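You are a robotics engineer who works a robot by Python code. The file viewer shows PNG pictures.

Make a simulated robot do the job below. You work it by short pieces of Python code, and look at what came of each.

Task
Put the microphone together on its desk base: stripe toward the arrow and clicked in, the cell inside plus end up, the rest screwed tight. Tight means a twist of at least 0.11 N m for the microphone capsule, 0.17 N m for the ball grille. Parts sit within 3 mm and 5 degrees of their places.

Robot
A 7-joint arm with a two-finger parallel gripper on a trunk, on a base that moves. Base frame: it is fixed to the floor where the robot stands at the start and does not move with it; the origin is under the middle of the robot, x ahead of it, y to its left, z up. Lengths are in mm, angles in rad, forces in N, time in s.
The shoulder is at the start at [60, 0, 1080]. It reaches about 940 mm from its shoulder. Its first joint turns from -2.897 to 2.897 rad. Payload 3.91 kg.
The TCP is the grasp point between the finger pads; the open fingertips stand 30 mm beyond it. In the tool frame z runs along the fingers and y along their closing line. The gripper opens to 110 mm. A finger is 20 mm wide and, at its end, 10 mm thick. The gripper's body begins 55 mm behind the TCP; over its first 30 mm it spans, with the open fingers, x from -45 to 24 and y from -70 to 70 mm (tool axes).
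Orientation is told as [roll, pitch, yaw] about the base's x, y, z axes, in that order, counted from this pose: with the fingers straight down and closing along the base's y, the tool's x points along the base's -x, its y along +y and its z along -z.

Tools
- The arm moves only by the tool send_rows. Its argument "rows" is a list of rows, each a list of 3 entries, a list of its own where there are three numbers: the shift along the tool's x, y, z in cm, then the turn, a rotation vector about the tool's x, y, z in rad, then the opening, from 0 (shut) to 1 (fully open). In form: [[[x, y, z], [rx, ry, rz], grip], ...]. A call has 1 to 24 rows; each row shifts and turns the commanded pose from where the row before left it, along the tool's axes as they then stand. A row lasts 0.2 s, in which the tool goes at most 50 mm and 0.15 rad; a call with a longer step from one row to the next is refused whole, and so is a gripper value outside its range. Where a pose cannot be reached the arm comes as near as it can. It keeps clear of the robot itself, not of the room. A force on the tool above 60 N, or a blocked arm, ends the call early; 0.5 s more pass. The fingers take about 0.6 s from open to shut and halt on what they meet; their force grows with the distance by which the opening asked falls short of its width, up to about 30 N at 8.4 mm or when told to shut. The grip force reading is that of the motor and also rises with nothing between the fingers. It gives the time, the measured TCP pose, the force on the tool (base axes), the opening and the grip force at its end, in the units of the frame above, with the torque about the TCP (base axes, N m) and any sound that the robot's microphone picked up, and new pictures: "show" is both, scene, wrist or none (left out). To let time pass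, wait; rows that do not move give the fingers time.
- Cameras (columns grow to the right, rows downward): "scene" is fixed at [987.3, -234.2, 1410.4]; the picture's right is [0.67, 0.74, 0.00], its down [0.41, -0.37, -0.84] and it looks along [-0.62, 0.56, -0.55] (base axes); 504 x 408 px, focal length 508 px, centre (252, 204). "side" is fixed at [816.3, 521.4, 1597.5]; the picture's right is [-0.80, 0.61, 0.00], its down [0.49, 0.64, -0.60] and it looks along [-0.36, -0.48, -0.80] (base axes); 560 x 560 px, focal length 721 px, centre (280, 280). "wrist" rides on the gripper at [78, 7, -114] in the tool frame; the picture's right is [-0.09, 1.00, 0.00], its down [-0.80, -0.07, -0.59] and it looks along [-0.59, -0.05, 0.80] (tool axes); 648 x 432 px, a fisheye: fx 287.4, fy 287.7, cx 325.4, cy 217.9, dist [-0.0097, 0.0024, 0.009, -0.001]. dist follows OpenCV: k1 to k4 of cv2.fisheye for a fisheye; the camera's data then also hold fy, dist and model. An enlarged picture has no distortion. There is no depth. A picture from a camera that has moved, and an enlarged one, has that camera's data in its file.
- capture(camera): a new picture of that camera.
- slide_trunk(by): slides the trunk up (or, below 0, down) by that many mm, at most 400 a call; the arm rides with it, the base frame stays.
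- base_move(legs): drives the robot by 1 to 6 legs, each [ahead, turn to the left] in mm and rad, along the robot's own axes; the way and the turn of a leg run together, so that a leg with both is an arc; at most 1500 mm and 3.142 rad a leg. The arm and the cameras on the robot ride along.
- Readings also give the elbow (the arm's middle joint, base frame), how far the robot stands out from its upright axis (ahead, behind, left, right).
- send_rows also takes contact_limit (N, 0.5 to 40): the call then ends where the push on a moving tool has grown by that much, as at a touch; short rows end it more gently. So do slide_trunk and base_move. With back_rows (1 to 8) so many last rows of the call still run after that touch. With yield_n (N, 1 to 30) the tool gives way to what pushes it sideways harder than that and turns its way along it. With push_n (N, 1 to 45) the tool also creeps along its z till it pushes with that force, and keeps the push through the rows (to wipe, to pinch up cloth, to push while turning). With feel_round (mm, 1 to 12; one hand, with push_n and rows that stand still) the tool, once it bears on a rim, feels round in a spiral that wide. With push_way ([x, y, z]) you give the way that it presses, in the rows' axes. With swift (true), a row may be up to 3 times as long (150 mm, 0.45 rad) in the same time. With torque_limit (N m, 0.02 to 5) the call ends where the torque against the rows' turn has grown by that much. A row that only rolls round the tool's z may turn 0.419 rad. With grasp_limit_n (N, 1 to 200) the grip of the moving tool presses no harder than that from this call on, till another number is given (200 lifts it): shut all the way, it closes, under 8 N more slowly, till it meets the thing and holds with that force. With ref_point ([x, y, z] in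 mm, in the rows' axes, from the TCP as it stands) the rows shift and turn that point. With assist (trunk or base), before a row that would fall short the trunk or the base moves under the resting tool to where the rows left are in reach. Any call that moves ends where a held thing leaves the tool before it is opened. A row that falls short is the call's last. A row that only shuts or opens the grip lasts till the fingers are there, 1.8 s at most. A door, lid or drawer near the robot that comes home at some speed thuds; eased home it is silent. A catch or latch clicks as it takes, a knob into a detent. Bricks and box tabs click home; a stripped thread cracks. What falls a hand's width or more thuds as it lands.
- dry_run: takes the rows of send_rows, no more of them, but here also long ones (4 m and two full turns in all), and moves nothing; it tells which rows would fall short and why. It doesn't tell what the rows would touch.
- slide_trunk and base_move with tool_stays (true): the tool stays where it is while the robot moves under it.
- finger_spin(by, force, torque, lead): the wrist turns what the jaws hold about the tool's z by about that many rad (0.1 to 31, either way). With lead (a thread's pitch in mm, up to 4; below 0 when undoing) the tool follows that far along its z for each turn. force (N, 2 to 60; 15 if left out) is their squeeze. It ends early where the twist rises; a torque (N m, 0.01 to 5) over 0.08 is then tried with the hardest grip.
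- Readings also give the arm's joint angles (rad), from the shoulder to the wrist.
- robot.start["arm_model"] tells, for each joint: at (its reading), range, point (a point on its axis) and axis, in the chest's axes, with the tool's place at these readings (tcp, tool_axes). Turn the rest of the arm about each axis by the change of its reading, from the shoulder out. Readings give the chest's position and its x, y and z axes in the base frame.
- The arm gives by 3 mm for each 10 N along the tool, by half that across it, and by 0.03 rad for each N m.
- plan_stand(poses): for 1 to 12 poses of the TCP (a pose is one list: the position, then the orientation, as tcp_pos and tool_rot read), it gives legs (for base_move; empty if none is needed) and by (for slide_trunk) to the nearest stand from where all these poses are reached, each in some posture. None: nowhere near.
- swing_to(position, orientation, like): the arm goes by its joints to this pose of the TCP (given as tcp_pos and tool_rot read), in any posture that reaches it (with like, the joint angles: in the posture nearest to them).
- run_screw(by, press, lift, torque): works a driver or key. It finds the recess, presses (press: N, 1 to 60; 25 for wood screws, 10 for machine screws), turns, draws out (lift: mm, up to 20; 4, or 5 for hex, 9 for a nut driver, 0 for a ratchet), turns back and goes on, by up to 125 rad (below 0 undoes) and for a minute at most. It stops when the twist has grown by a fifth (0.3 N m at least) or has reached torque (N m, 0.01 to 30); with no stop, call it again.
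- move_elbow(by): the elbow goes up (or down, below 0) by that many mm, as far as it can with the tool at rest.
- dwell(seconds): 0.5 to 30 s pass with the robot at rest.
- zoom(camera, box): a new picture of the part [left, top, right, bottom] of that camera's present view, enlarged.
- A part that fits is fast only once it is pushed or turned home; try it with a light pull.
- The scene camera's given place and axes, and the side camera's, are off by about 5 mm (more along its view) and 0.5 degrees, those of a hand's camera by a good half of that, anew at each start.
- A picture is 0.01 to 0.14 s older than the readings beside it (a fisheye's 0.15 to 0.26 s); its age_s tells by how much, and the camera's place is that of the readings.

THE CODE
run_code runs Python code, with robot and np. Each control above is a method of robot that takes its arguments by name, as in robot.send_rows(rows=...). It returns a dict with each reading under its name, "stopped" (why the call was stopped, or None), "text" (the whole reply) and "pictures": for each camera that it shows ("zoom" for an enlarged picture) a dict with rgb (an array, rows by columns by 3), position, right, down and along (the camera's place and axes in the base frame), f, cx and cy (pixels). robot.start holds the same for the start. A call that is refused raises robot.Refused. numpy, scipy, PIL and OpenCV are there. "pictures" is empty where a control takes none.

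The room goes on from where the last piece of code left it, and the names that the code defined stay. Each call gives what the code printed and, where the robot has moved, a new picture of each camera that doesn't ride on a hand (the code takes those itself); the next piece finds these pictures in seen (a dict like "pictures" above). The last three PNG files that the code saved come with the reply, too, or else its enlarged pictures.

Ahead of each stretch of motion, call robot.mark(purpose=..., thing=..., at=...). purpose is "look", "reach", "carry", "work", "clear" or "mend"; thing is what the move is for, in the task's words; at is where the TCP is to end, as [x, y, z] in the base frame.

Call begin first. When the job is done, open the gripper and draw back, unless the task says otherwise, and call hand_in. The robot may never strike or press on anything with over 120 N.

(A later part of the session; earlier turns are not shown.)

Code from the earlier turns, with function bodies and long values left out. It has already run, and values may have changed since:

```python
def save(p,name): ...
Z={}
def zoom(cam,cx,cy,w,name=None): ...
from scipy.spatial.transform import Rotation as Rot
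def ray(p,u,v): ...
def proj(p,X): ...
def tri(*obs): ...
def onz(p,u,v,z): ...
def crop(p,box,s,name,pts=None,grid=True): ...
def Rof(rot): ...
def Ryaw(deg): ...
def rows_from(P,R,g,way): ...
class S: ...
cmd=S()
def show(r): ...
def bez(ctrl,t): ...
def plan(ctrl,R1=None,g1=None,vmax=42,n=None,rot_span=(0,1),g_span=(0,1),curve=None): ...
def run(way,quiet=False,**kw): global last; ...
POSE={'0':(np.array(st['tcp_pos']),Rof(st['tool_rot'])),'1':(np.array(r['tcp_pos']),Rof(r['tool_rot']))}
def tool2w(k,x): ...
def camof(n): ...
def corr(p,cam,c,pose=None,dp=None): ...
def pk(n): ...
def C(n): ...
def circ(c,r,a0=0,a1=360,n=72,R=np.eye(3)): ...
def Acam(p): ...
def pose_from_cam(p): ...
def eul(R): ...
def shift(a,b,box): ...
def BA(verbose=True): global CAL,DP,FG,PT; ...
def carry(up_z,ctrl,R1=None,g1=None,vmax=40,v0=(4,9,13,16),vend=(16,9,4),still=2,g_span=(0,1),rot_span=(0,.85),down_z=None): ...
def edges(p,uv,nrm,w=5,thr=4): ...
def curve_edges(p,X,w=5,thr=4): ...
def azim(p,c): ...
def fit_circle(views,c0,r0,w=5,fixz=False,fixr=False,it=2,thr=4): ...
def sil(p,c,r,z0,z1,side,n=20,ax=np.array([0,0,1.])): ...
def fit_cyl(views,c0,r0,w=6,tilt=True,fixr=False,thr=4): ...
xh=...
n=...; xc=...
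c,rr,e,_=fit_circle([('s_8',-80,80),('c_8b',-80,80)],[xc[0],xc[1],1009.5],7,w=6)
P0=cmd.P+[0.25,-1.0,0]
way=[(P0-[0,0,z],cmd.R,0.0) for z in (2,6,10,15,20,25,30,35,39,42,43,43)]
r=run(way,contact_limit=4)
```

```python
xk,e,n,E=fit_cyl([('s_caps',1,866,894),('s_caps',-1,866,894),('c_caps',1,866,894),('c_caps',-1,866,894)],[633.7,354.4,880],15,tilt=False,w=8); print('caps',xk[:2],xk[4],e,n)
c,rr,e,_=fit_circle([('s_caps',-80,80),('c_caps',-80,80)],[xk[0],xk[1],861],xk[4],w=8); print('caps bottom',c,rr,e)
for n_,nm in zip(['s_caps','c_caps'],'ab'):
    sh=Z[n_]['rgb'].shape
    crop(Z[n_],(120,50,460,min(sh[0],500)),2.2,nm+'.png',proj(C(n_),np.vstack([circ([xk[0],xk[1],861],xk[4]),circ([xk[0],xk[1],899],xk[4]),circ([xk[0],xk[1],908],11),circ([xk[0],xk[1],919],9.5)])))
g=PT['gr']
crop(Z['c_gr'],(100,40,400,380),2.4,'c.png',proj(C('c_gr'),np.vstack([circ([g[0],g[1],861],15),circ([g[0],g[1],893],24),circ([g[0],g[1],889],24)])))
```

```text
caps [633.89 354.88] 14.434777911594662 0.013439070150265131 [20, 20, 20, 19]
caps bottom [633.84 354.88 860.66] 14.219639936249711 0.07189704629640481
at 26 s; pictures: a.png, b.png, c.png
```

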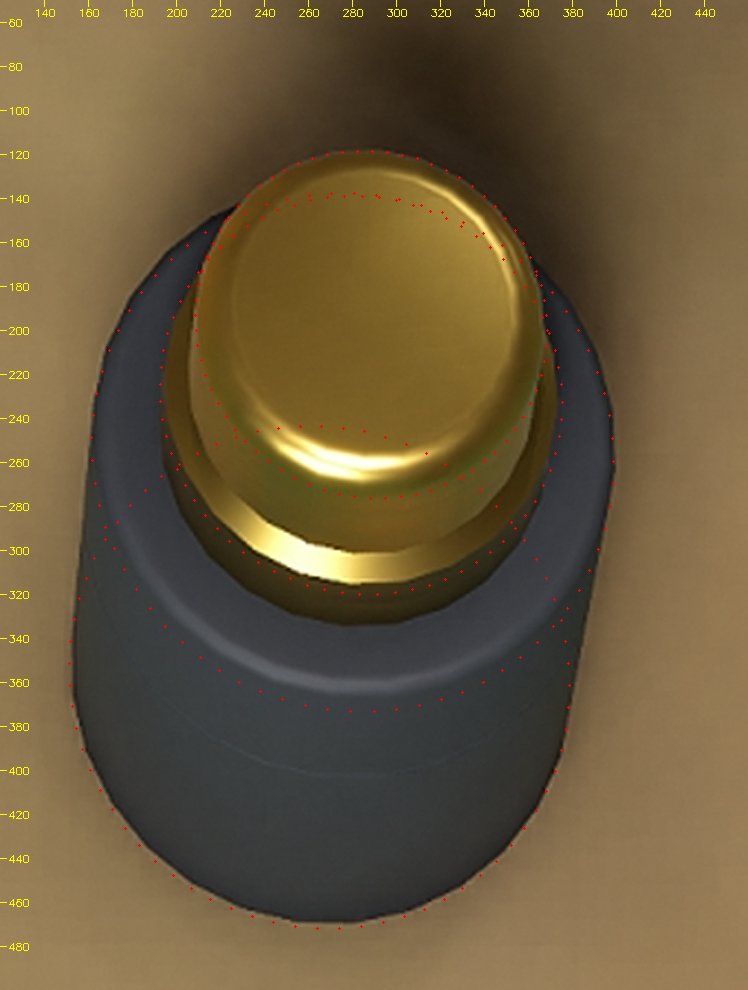

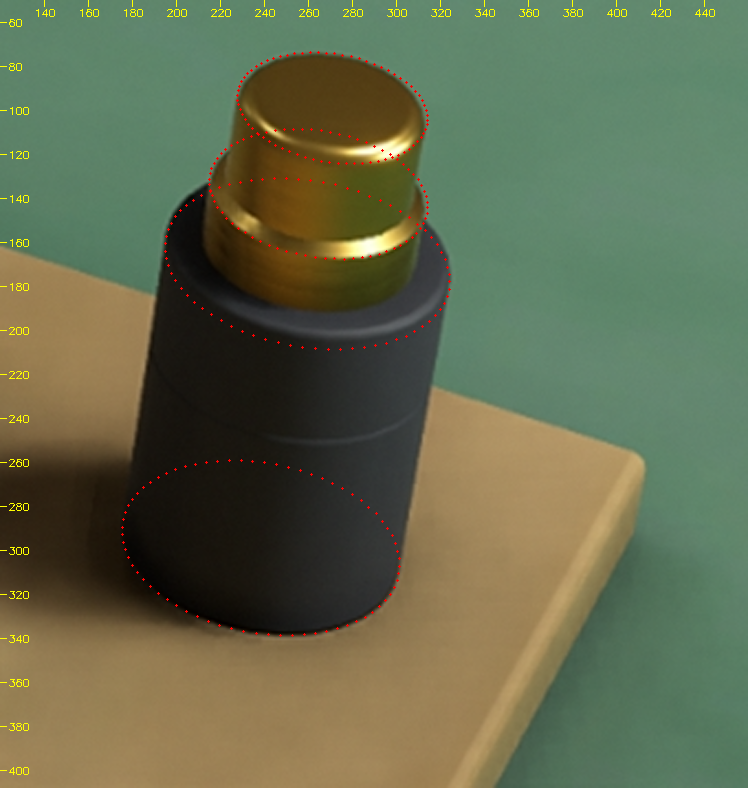

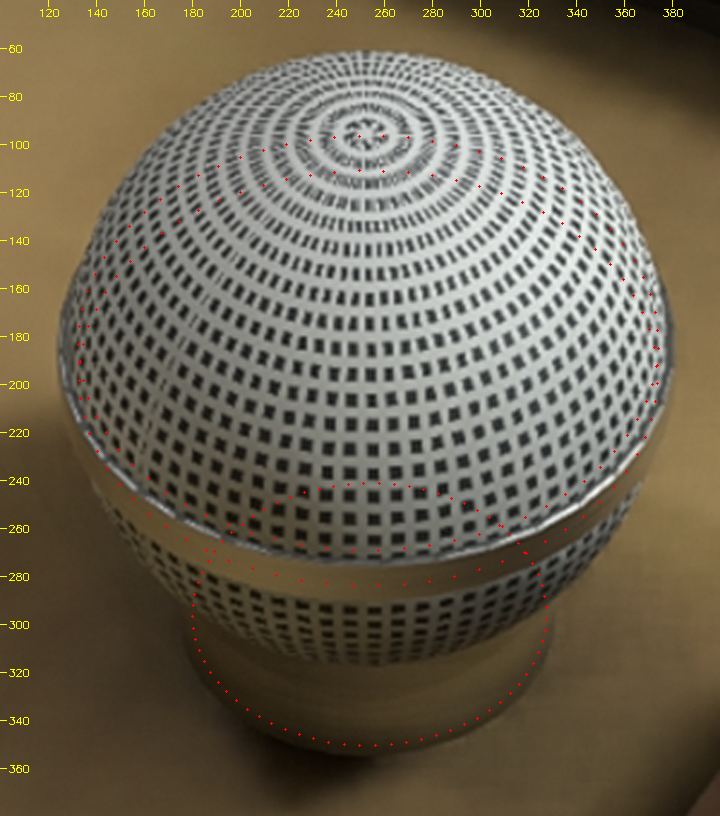

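```python
robot.mark(purpose='clear',thing='cell',at=[550.8,256.2,1055])
r=run([(cmd.P,cmd.R,0.27)],quiet=True); print(r['opening'],r['force'],r['text'].count('heard'))
K=np.array([633.9,354.9])
way=carry(1054,[[cmd.P[0],cmd.P[1],1085],[K[0],K[1],1095],[K[0],K[1],965]],g1=0.43,down_z=903,v0=(6,13,18),vend=(20,12,6,2),g_span=(0,.7),vmax=36)
print(len(way),[w_[0].round(0).tolist() for w_ in way])
robot.mark(purpose='reach',thing='microphone capsule',at=[K[0],K[1],903])
r=run(way,show='wrist'); save(r['pictures']['wrist'],'w.png')
zoom('wrist',322,175,140,'w10_a'); zoom('scene',302,192,70,'c_10'); zoom('side',332,345,70,'s_10')
```

```text
29.4 [-0.5, -0.1, -0.5] 0
16 [[551.0, 256.0, 1039.0], [551.0, 256.0, 1052.0], [556.0, 263.0, 1067.0], [571.0, 280.0, 1073.0], [592.0, 305.0, 1070.0], [611.0, 327.0, 1055.0], [624.0, 343.0, 1030.0], [632.0, 352.0, 999.0], [634.0, 355.0, 966.0], [634.0, 355.0, 943.0], [634.0, 355.0, 923.0], [634.0, 355.0, 911.0], [634.0, 355.0, 905.0], [634.0, 355.0, 903.0], [634.0, 355.0, 903.0], [634.0, 355.0, 903.0]]
time_s: 30.1
tcp_pos: [633.1, 356.0, 903.4]
tool_rot: [-0.001, 0.0, 0.307]
force: [0.0, 0.7, -0.2]
mean force: [0.34, 0.28, -0.09]
moment: [-0.03, 0.0, 0.0]
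opening: 46.6
grip_force: 0.2
joint angles: [-0.552, 1.044, 0.005, 1.012, -0.007, 1.084, 0.25]
joints allow a turn about the tool's z of: [3.142, -3.665]
cmd [633.9 354.9 903. ] stopped None
at 30 s; pictures: scene, side, w10_a.png, c_10.png, s_10.png
```

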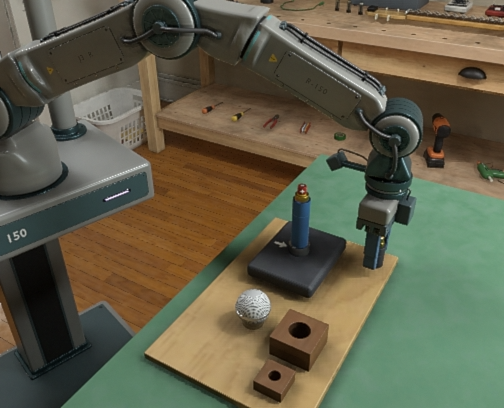

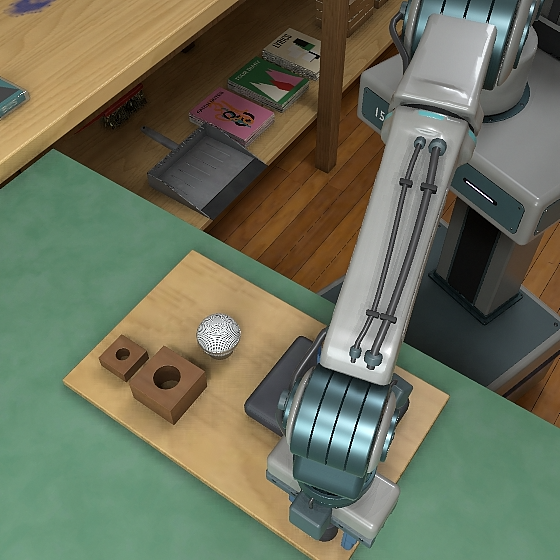

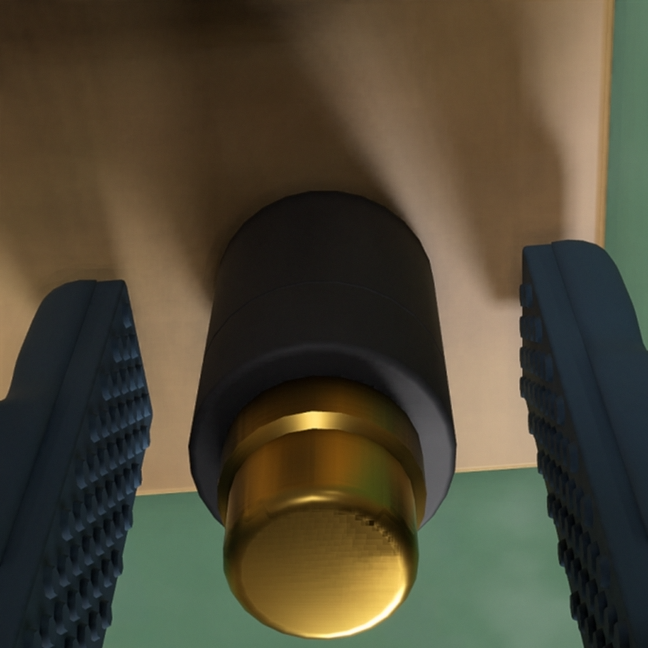

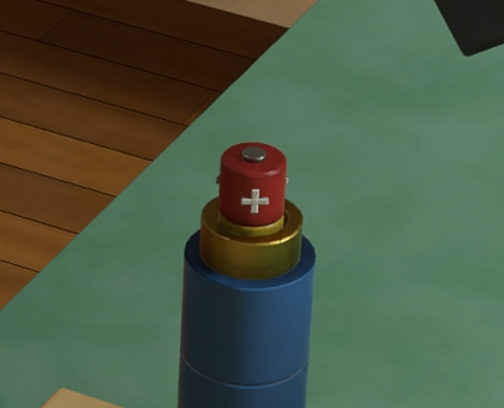

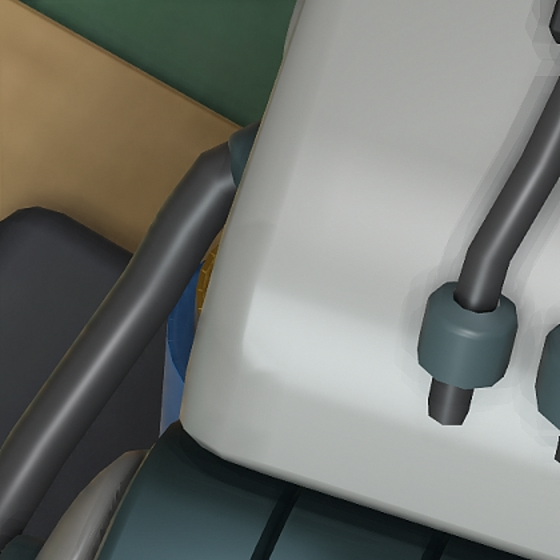

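```python
POSE['10']=pose_from_cam(Z['w10_a']); P_,R_=POSE['10']; print(P_,eul(R_)*1000)
c,rr,e,E=fit_circle([('w10_a',-70,70)],[K[0],K[1],860.7],14.3,w=10,fixz=True,fixr=True); print('bottom',c,e,R_.T@(c-P_))
x,e,n,E=fit_cyl([('w10_a',1,866,896),('w10_a',-1,866,896)],[c[0],c[1],880],14.44,tilt=False,w=8,fixr=True); print(x,e,n,R_.T@(np.r_[x[:2],880]-P_))
print('cell top',tri((C('c_10'),254,153),(C('s_9'),277,262)))
```

```text
[634.6 355.8 903.2] [  0.5   -2.63 309.09]
bottom [635.33 355.39 860.7 ] 0.046481227174623996 [-0.46 -0.64 42.5 ]
[635.22 355.34   0.    -0.    14.44] 0.018670936908826263 [20, 20] [-0.39 -0.64 23.2 ]
cell top (array([ 550.77,  256.49, 1017.01]), array([0.02, 0.02]))
at 30 s; pictures: none, as the robot has not moved
```

```python
r=run([(cmd.P,cmd.R,0.0)],quiet=True); print(r['opening'],r['grip_force'],r['force'])
assert 25<r['opening']<31
robot.mark(purpose='carry',thing='microphone capsule',at=[550.6,256.8,1040])
way=carry(960,[[cmd.P[0],cmd.P[1],1090],[550.6,256.8,1140],[550.6,256.8,1066]],v0=(4,12,22),vend=(16,8,3),vmax=40)
print(len(way),[w_[0].round(0).tolist() for w_ in way])
r=run(way,show='wrist'); save(r['pictures']['wrist'],'w.png')
zoom('wrist',322,150,130,'w11_a'); zoom('scene',302,185,80,'c_11'); zoom('side',334,340,80,'s_11')
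```

```text
27.4 30.0 [-0.1, -0.4, -0.6]
15 [[634.0, 355.0, 907.0], [634.0, 355.0, 919.0], [634.0, 355.0, 941.0], [634.0, 355.0, 967.0], [631.0, 351.0, 1002.0], [623.0, 342.0, 1036.0], [610.0, 327.0, 1066.0], [592.0, 306.0, 1089.0], [571.0, 280.0, 1100.0], [556.0, 263.0, 1091.0], [551.0, 258.0, 1077.0], [551.0, 257.0, 1069.0], [551.0, 257.0, 1066.0], [551.0, 257.0, 1066.0], [551.0, 257.0, 1066.0]]
time_s: 34.0
tcp_pos: [551.6, 255.7, 1065.9]
tool_rot: [-0.001, 0.0, 0.307]
force: [-0.4, -1.2, -1.0]
mean force: [0.23, 0.24, -0.79]
moment: [0.01, 0.0, 0.01]
opening: 27.4
grip_force: 30.2
joint angles: [-0.508, 0.524, -0.035, 1.501, 0.017, 1.119, 0.162]
joints allow a turn about the tool's z of: [3.491, -3.84]
cmd [ 550.6  256.8 1066. ] stopped None
at 34 s; pictures: scene, side, w11_a.png, c_11.png, s_11.png
```

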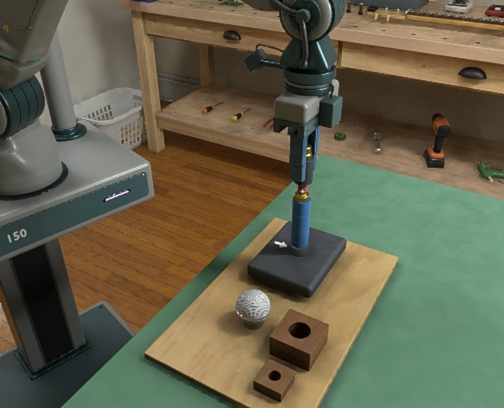

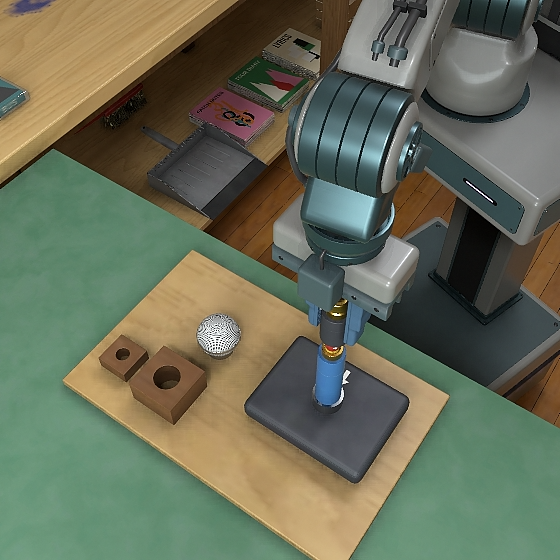

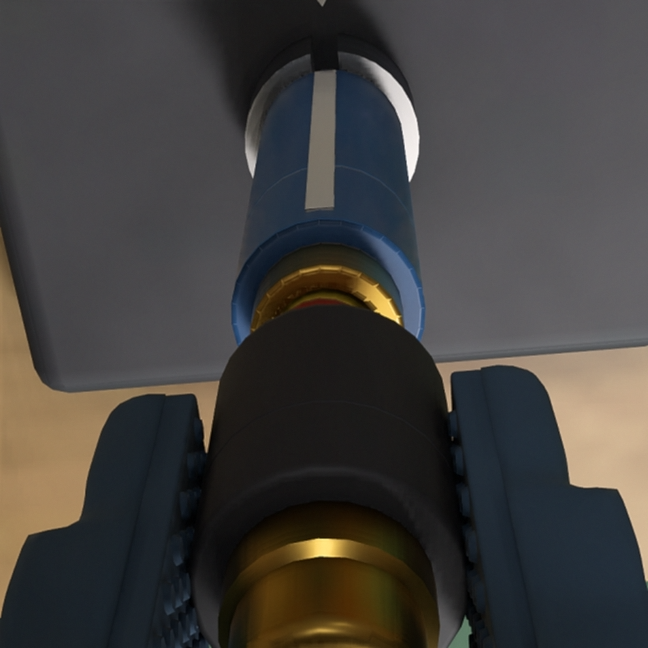

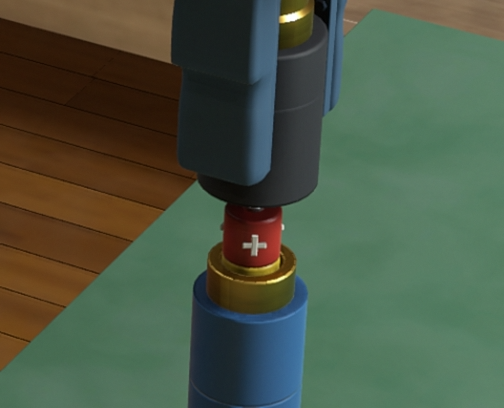

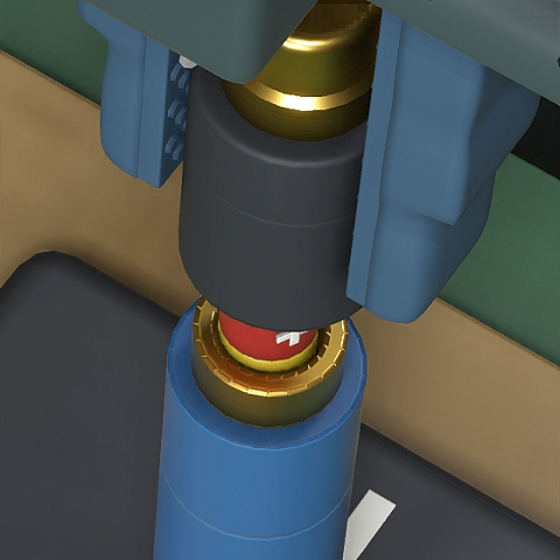

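```python
print(pose_from_cam(Z['w11_a'])[0])
xh,e,n,E=fit_cyl([('s_11',1,960,988),('s_11',-1,960,988),('c_11',1,965,988),('c_11',-1,965,988)],[551,257,990],13.95,tilt=False); print('handle',xh[:2],xh[4],e,n)
c,rr,e,_=fit_circle([('s_11',-85,40),('c_11',-80,85)],[551,256.5,1023.3],14.25,w=8); print('caps bottom',c,rr,e)
xc,e,n,E2=fit_cyl([('s_11',-1,1026,1040),('c_11',1,1026,1045)],[c[0],c[1],1030],14.44,tilt=False,w=5,fixr=True); print('caps',xc[:2],xc[4],e,n)
xw,e,n,E=fit_cyl([('w11_a',1,950,988),('w11_a',-1,950,988)],[551,257,990],13.97,tilt=False,fixr=True); print('handle w',xw[:2],e,n)
xw,e,n,E=fit_cyl([('w11_a',1,1026,1036),('w11_a',-1,1026,1036)],[551,257,1030],14.44,tilt=False,fixr=True); print('caps w',xw[:2],e,n)
for n_,nm in zip(['s_11','c_11'],'ab'):
    sh=Z[n_]['rgb'].shape
    crop(Z[n_],(120,100,460,min(sh[0],500)),2.2,nm+'.png',proj(C(n_),np.vstack([circ([xh[0],xh[1],992],13.9),circ(c,rr)])))
```

```text
[ 550.29  257.62 1065.76]
handle [550.99 256.97] 13.972177464696358 0.022905416628818287 [19, 20, 20, 20]
caps bottom [ 550.66  257.42 1024.  ] 14.419014997594202 0.03933435837433663
caps [550.67 257.34] 14.439999972002461 0.02414195173395406 [20, 20]
handle w [550.68 257.37] 0.04363539666274718 [19, 20]
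caps w [548.04 256.68] 0.012818241905873329 [4, 1]
at 34 s; pictures: a.png, b.png
```

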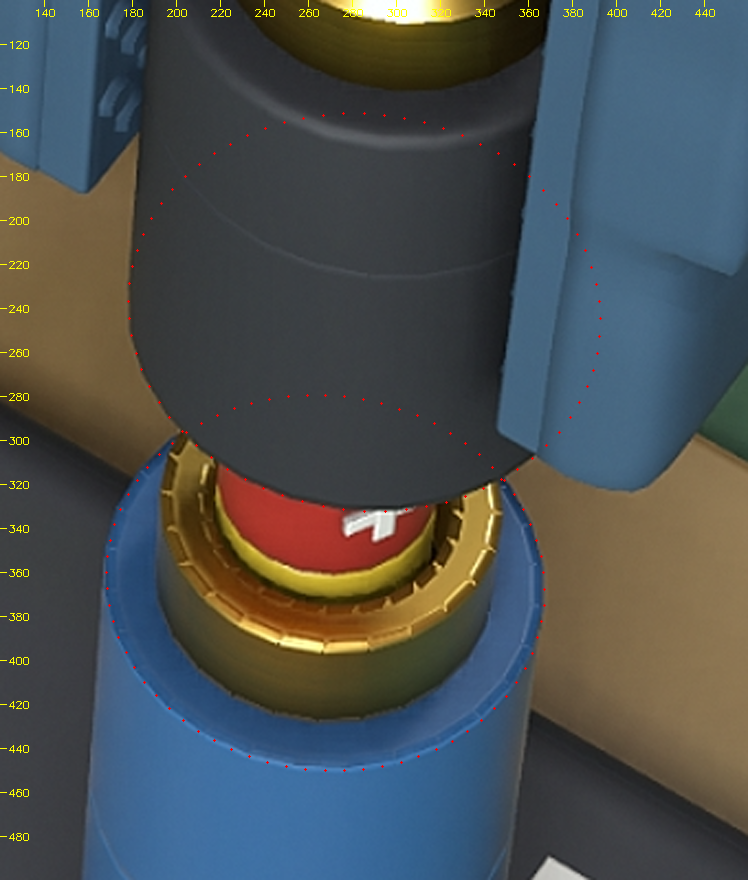

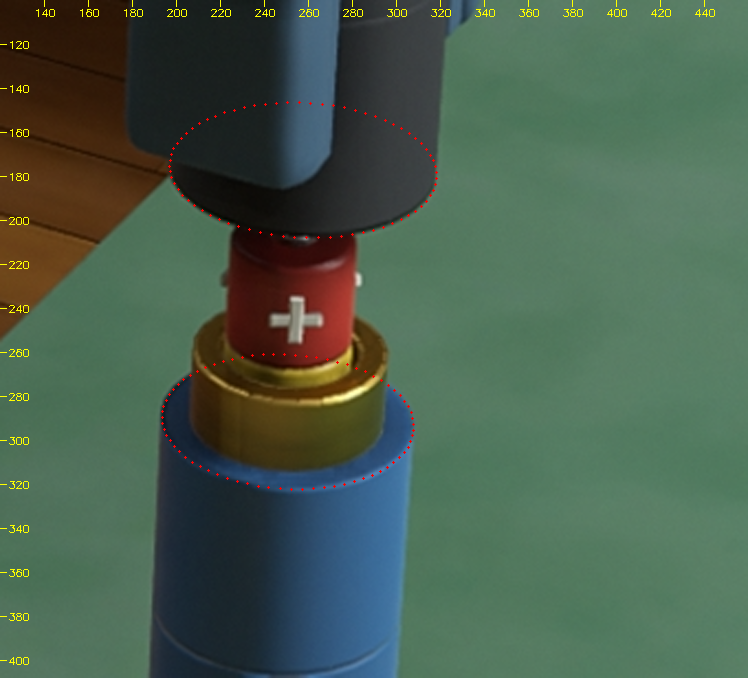

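```python
P0=cmd.P+[0.3,-0.4,0]
way=[(P0-[0,0,z],cmd.R,0.0) for z in (3,8,13,18,21,23,25,27,29,30.5,32)]
r=run(way,contact_limit=4)
zoom('wrist',322,150,130,'w12_a'); zoom('scene',302,185,80,'c_12'); zoom('side',334,340,80,'s_12')
print(pose_from_cam(Z['w12_a'])[0])
```

```text
time_s: 36.8
tcp_pos: [550.2, 256.8, 1037.6]
tool_rot: [-0.001, 0.0, 0.307]
force: [-0.6, 0.4, 1.3]
moment: [-0.01, 0.0, 0.0]
opening: 27.4
grip_force: 29.9
joint angles: [-0.504, 0.552, -0.033, 1.539, 0.017, 1.052, 0.161]
joints allow a turn about the tool's z of: [3.491, -3.84]
stopped in row 11: the force on the tool changed by as much as was asked; the commanded pose now lies on the row's line, as far along as the tool got
cmd [ 550.2  256.8 1037.6] stopped stopped in row 11: the force on the tool changed by as much as was asked; the commanded pose now lies on the row's line, as far along as the tool got
[ 551.88  257.2  1036.65]
at 37 s; pictures: scene, side, w12_a.png, c_12.png, s_12.png
```

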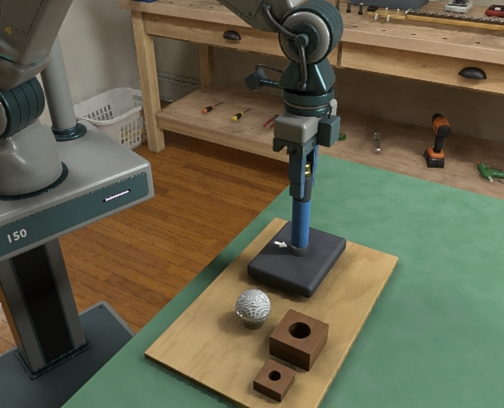

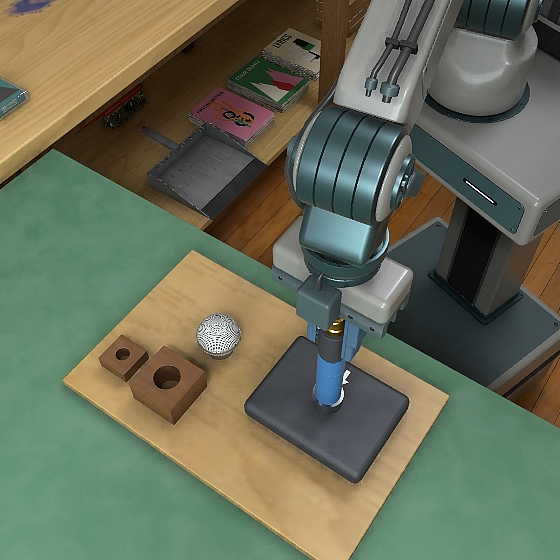

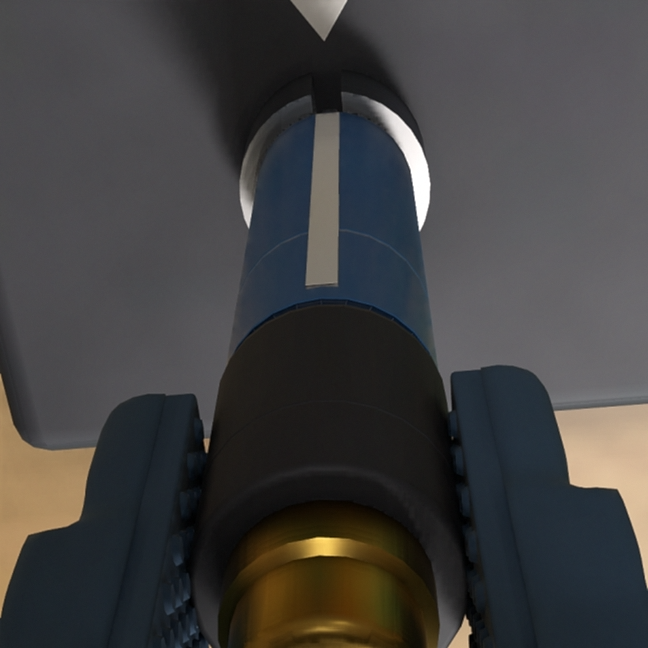

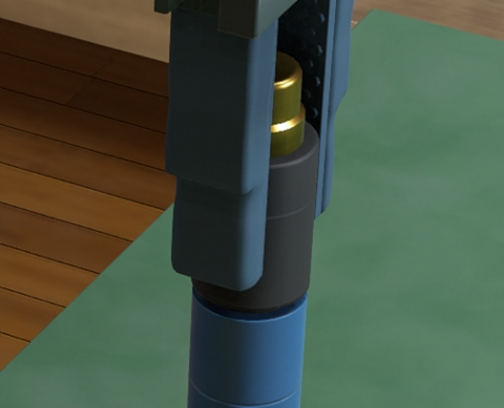

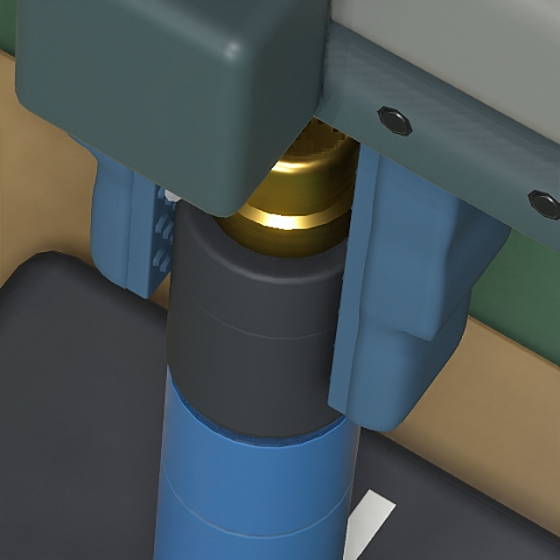

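```python
c,rr,e,_=fit_circle([('s_12',-85,40),('c_12',-40,85)],[551,257,995.2],14.4,w=3); print('caps bottom',c,rr,e)
robot.mark(purpose='work',thing='microphone capsule',at=[550.9,256.6,1034.5])
r=robot.finger_spin(by=6.3,force=15,torque=0.15,lead=1.25); last=r; show(r); print(r['stopped'])
zoom('wrist',322,150,130,'w13_a'); zoom('scene',302,185,80,'c_13'); zoom('side',334,340,80,'s_13')
```

```text
caps bottom [550.88 256.58 994.91] 14.239346947777205 0.07376287370011525
time_s: 53.8
tcp_pos: [550.2, 256.2, 1036.4]
tool_rot: [-0.005, 0.005, -2.835]
force: [0.3, -0.4, 0.3]
mean force: [0.07, 0.05, -0.21]
moment: [0.0, 0.02, 0.03]
opening: 42.7
grip_force: 0.0
joint angles: [-0.934, 0.641, -0.677, 1.546, 0.438, 1.107, 2.991]
fingers rolled: 6.283
strokes: 3
None
at 54 s; pictures: scene, side, w13_a.png, c_13.png, s_13.png
```

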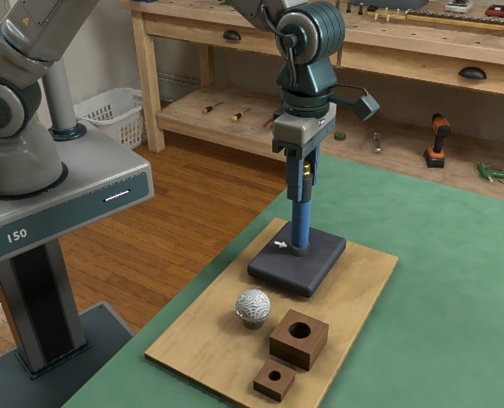

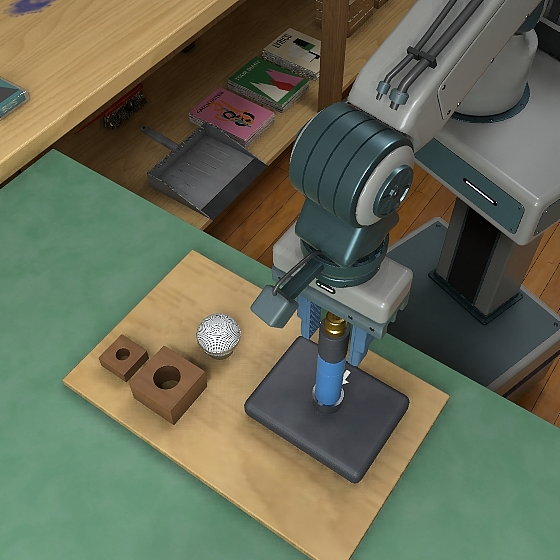

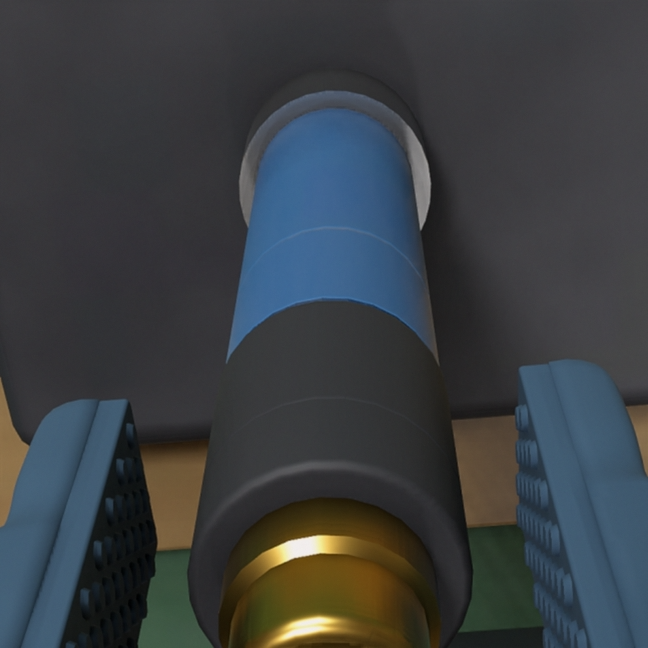

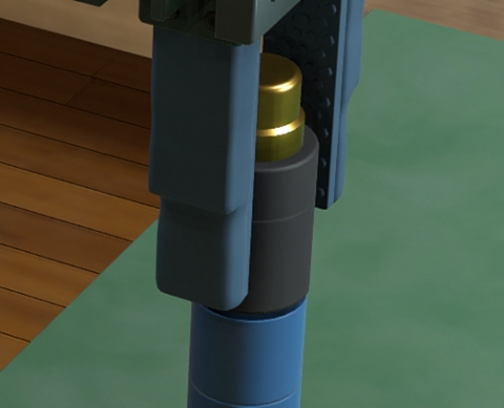

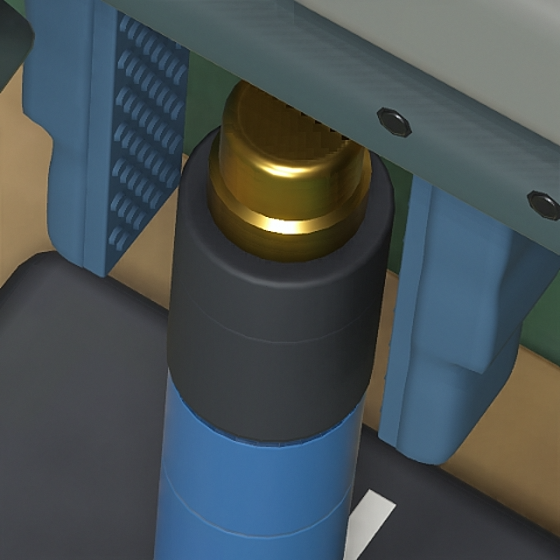

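```python
print(shift('c_12','c_13',(275,150,322,230)), shift('s_12','s_13',(215,205,335,300)))
c,rr,e,_=fit_circle([('s_13',-85,85),('c_13',-10,85)],[551,257,994],14.4,w=3); print('caps bottom',c,rr,e)
print(proj(C('c_13'),[551,257,1030])-proj(C('c_13'),[551,257,1031]),proj(C('s_13'),[551,257,1030])-proj(C('s_13'),[551,257,1031]))
crop(Z['c_12'],(180,270,320,340),6,'a.png');crop(Z['c_13'],(180,270,320,340),6,'b.png')
```

```text
[-6.85  5.36] [1.17 4.63]
caps bottom [550.55 256.75 992.61] 14.121753156953844 0.03943217480009942
[[-0.21  3.65]] [[-0.45  4.08]]
at 54 s; pictures: a.png, b.png
```

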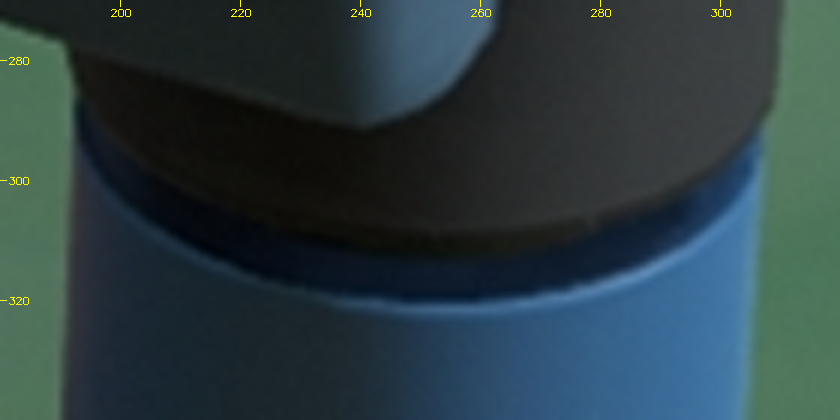

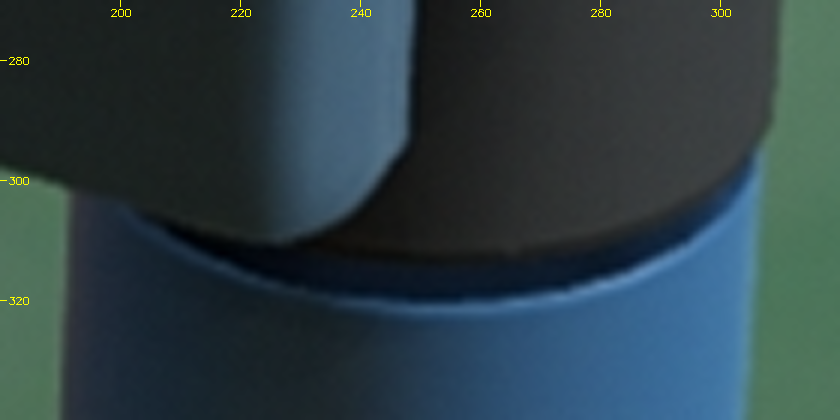

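```python
r=robot.finger_spin(by=15.7,force=15,torque=0.15,lead=1.1); last=r; show(r); print(r['stopped'])
zoom('wrist',322,150,130,'w14_a'); zoom('scene',302,185,80,'c_14'); zoom('side',334,340,80,'s_14')
```

```text
time_s: 105.4
tcp_pos: [550.9, 257.3, 1033.9]
tool_rot: [-0.005, -0.015, -2.003]
force: [0.1, 0.1, 0.4]
mean force: [0.16, 0.46, 0.1]
moment: [-0.05, 0.01, -0.01]
opening: 43.6
grip_force: 0.0
joint angles: [-0.77, 0.597, -0.419, 1.531, 0.255, 1.082, 2.293]
fingers rolled: 11.798
strokes: 6
stopped: the twist at the wrist rose to the torque asked for
the twist at the wrist rose to the torque asked for
at 105 s; pictures: scene, side, w14_a.png, c_14.png, s_14.png
```

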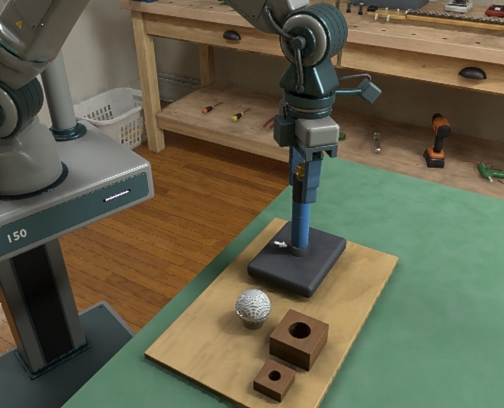

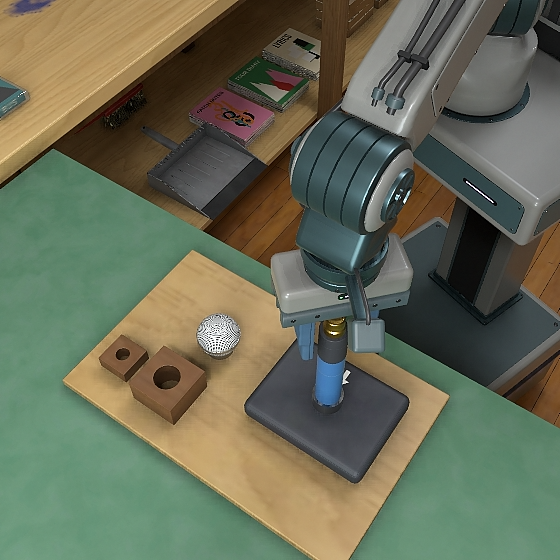

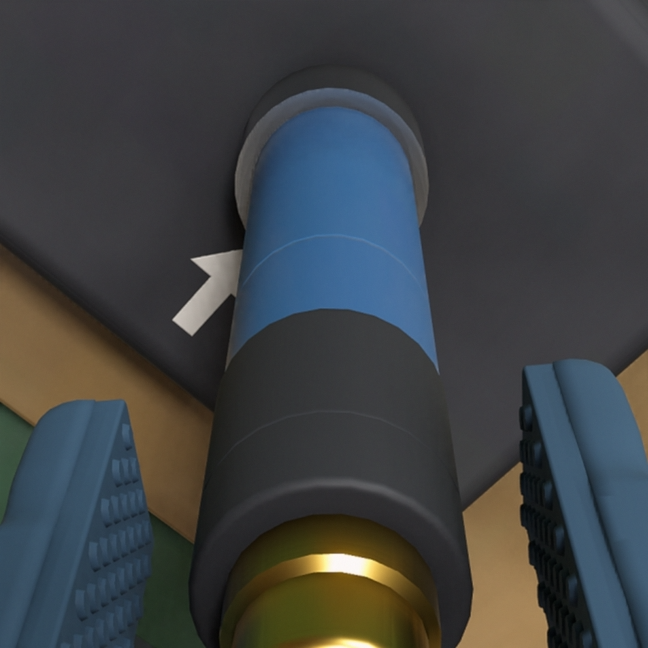

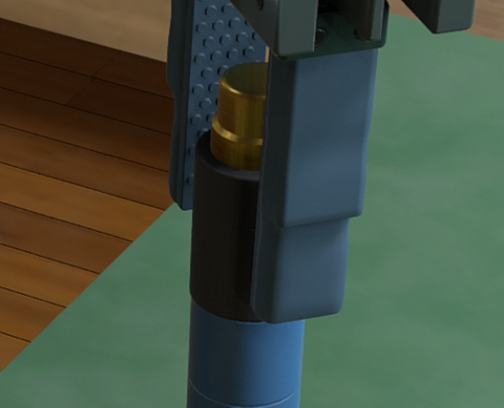

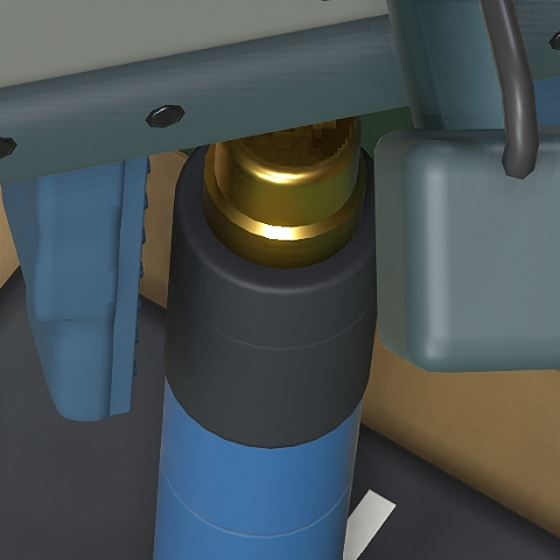

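```python
Pc,Rc=pose_from_cam(Z['w14_a']); print(Pc,eul(Rc)*1000)
cmd.P=(Pc+np.array(last['tcp_pos']))/2; cmd.R=Rot.from_matrix([Rc,Rof(last['tool_rot'])]).mean().as_matrix(); cmd.g=last['opening']/110
G=PT['gr'][:2].copy()
A=cmd.P.copy(); B=np.array([A[0],A[1],1084]); ts=np.linspace(0,1,300)
Cv=np.vstack([[A+(B-A)*t for t in ts[:-1]],[bez([B,[A[0],A[1],1125],[G[0],G[1],1135],[G[0],G[1],1020],[G[0],G[1],948]],t) for t in ts]])
way=plan(None,Ryaw(17.6),0.64,n=22,curve=Cv,rot_span=(0.02,1),g_span=(0.15,.7))
rows=rows_from(cmd.P,cmd.R,cmd.g,way); print(max(np.linalg.norm(x[1]) for x in rows),max(np.linalg.norm(x[0]) for x in rows))
print([w_[0].round(0).tolist() for w_ in way])
print(robot.dry_run(rows=rows)['text'])
```

```text
[ 552.08  257.23 1033.11] [   -2.03   -12.63 -2001.35]
0.13752170991348228 1.8820941201251593
[[551.0, 257.0, 1036.0], [551.0, 257.0, 1042.0], [551.0, 257.0, 1051.0], [551.0, 257.0, 1065.0], [551.0, 257.0, 1082.0], [554.0, 250.0, 1098.0], [559.0, 234.0, 1106.0], [565.0, 216.0, 1109.0], [570.0, 198.0, 1107.0], [576.0, 181.0, 1102.0], [581.0, 165.0, 1093.0], [585.0, 151.0, 1081.0], [589.0, 140.0, 1067.0], [592.0, 131.0, 1051.0], [594.0, 124.0, 1033.0], [595.0, 120.0, 1015.0], [596.0, 117.0, 996.0], [597.0, 116.0, 979.0], [597.0, 115.0, 966.0], [597.0, 115.0, 956.0], [597.0, 115.0, 950.0], [597.0, 115.0, 948.0]]
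every row is in reach
at 105 s; pictures: scene, side
```

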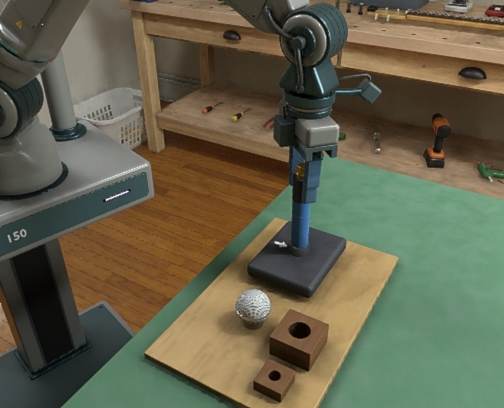

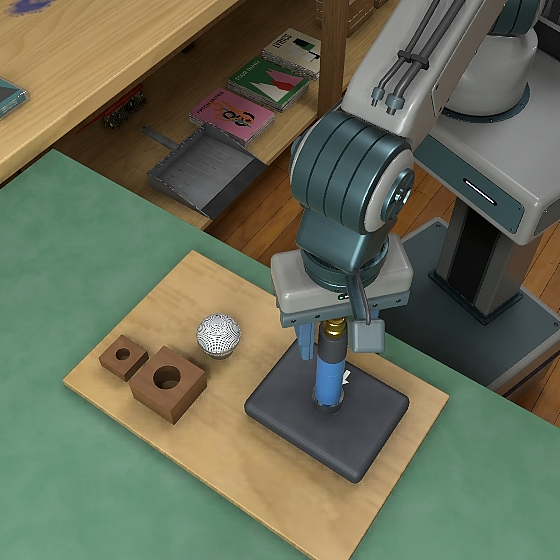

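```python
robot.mark(purpose='reach',thing='ball grille',at=[G[0],G[1],900])
r=run(way+[way[-1]]*2,show='wrist'); save(r['pictures']['wrist'],'w.png')
zoom('wrist',322,150,170,'w15_a'); zoom('scene',302,185,80,'c_15')
POSE['15']=pose_from_cam(Z['w15_a']); print(POSE['15'][0],eul(POSE['15'][1])*1000)
```

```text
time_s: 110.3
tcp_pos: [598.1, 115.4, 948.5]
tool_rot: [-0.003, 0.002, 0.312]
force: [-0.5, -0.1, 0.3]
mean force: [-0.25, 0.09, 0.19]
moment: [0.0, -0.01, -0.01]
opening: 70.8
grip_force: 0.1
joint angles: [-0.185, 0.658, 0.038, 1.639, -0.035, 0.846, -0.072]
joints allow a turn about the tool's z of: [3.84, -3.665]
cmd [596.78 115.15 948.  ] stopped None
[596.38 113.76 948.68] [ -1.25   1.61 310.3 ]
at 110 s; pictures: scene, side, w.png, w15_a.png, c_15.png
```

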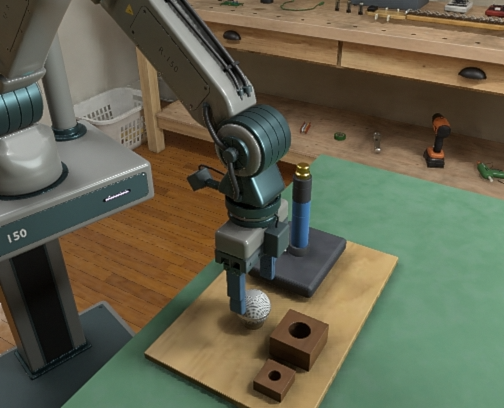

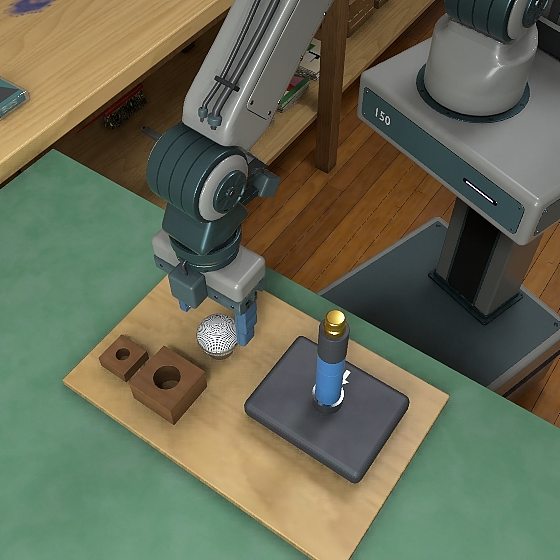

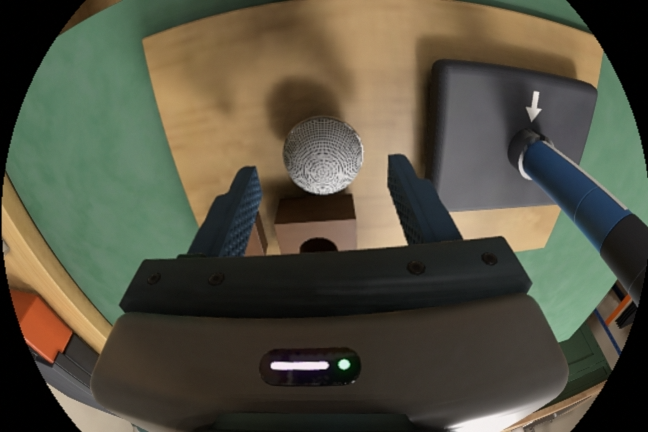

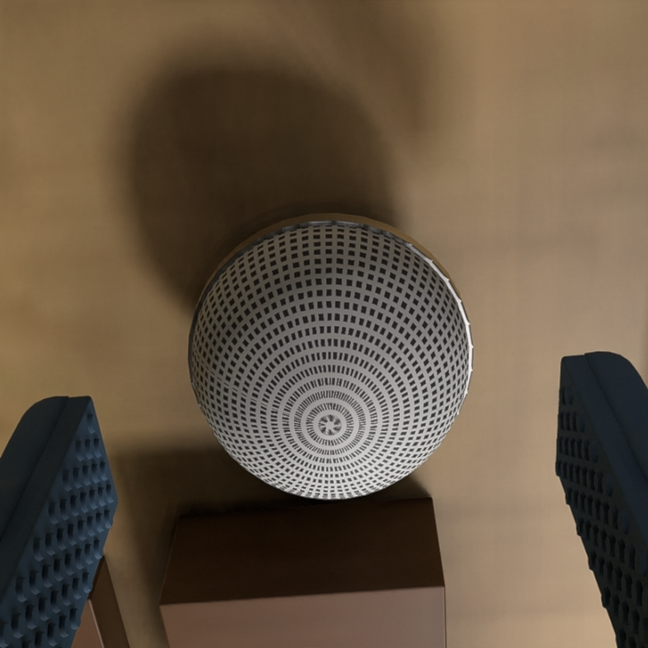

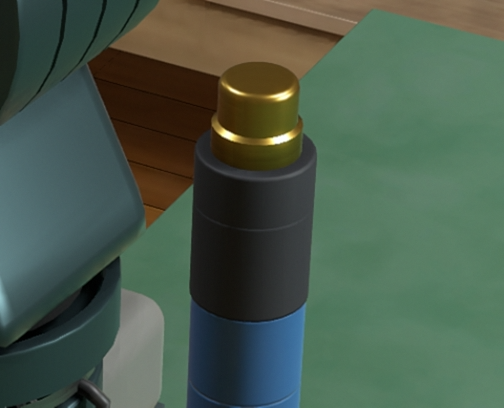

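```python
P_,R_=POSE['15']
g_=onz(C('w15_a'),330,425,PT['gr'][2]); print('ball top',g_,'in tool',R_.T@(g_-P_))
for nm,uv in(('F',(444,586)),('H',(160,604))): print(nm,onz(C('w15_a'),*uv,895.3)-PT[nm])
zoom('side',333,340,80,'s_15')
xk,e,n,E=fit_cyl([('s_15',1,996,1028),('s_15',-1,996,1028),('c_15',1,996,1028),('c_15',-1,996,1028)],[551,257,1030],14.44,tilt=False); print('caps',xk[:2],xk[4],e,n)
xh,e,n,E=fit_cyl([('s_15',1,960,988),('s_15',-1,960,988),('c_15',1,968,988),('c_15',-1,968,988)],[551,257,990],13.95,tilt=False); print('handle',xh[:2],xh[4],e,n)
print('caps top',tri((C('c_15'),260,80),(C('s_15'),293,140)))
crop(Z['c_15'],(150,40,360,340),3,'a.png',proj(C('c_15'),np.vstack([circ([xk[0],xk[1],1032],14.4),circ([xk[0],xk[1],1040],10.7),circ([xk[0],xk[1],1051],9.5)])))
```

```text
ball top [596.66 113.88 915.58] in tool [-0.36  0.07 33.1 ]
F [ 0.1  -1.19  0.01]
H [-0.09 -1.46  0.17]
caps [550.78 256.34] 14.426073245644877 0.043895449471486714 [20, 19, 20, 20]
handle [550.78 256.7 ] 13.967325295805331 0.027845027105112052 [19, 20, 20, 20]
caps top (array([ 551.44,  256.77, 1050.01]), array([1.08, 1.08]))
at 110 s; pictures: s_15.png, a.png
```

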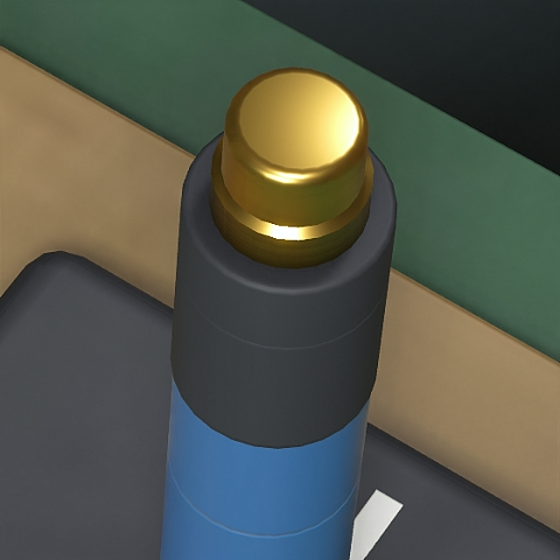

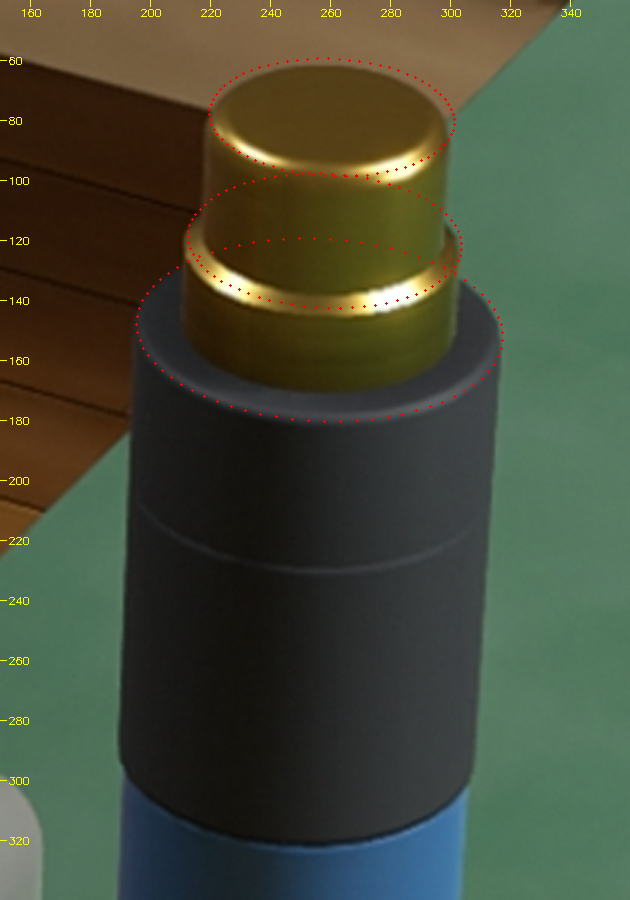

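```python
way=plan([[cmd.P[0]+.2,cmd.P[1],900]],None,0.59,vmax=18)
r=run(way+[way[-1]],quiet=True); print(len(way),r['tcp_pos'],r['opening'],r['force'],r['stopped'])
zoom('wrist',322,185,170,'w16_a'); POSE['16']=pose_from_cam(Z['w16_a'])
assert r['stopped'] is None
r=run([(cmd.P,cmd.R,0.0)],quiet=True); print(r['opening'],r['grip_force'],r['force'],r['moment'])
assert 46<r['opening']<53
robot.mark(purpose='carry',thing='ball grille',at=[550.7,256.3,1074])
way=carry(960,[[cmd.P[0],cmd.P[1],1120],[550.7,256.3,1175],[550.7,256.3,1097]],v0=(4,12,22),vend=(16,8,3),vmax=42)
print(len(way),[w_[0].round(0).tolist() for w_ in way])
r=run(way)
zoom('wrist',322,185,170,'w17_a'); zoom('scene',303,150,90,'c_17'); zoom('side',335,315,90,'s_17')
```

```text
4 [597.3, 114.5, 901.2] 65.4 [0.3, 0.5, -0.3] None
48.2 30.1 [0.1, -0.5, 0.5] [0.01, -0.03, -0.02]
16 [[597.0, 115.0, 904.0], [597.0, 115.0, 916.0], [597.0, 115.0, 938.0], [597.0, 115.0, 964.0], [596.0, 118.0, 1000.0], [593.0, 127.0, 1036.0], [588.0, 143.0, 1070.0], [581.0, 165.0, 1100.0], [571.0, 194.0, 1123.0], [560.0, 226.0, 1132.0], [553.0, 249.0, 1122.0], [551.0, 255.0, 1108.0], [551.0, 256.0, 1100.0], [551.0, 256.0, 1097.0], [551.0, 256.0, 1097.0], [551.0, 256.0, 1097.0]]
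time_s: 116.3
tcp_pos: [550.8, 255.3, 1097.5]
tool_rot: [-0.001, 0.0, 0.312]
force: [0.9, -0.1, 0.4]
mean force: [-0.02, -0.19, -0.63]
moment: [0.03, 0.0, 0.01]
opening: 48.2
grip_force: 29.9
joint angles: [-0.415, 0.496, 0.094, 1.454, -0.051, 1.194, 0.208]
joints allow a turn about the tool's z of: [3.491, -3.84]
cmd [ 550.7  256.3 1097. ] stopped None
at 116 s; pictures: scene, side, w17_a.png, c_17.png, s_17.png
```

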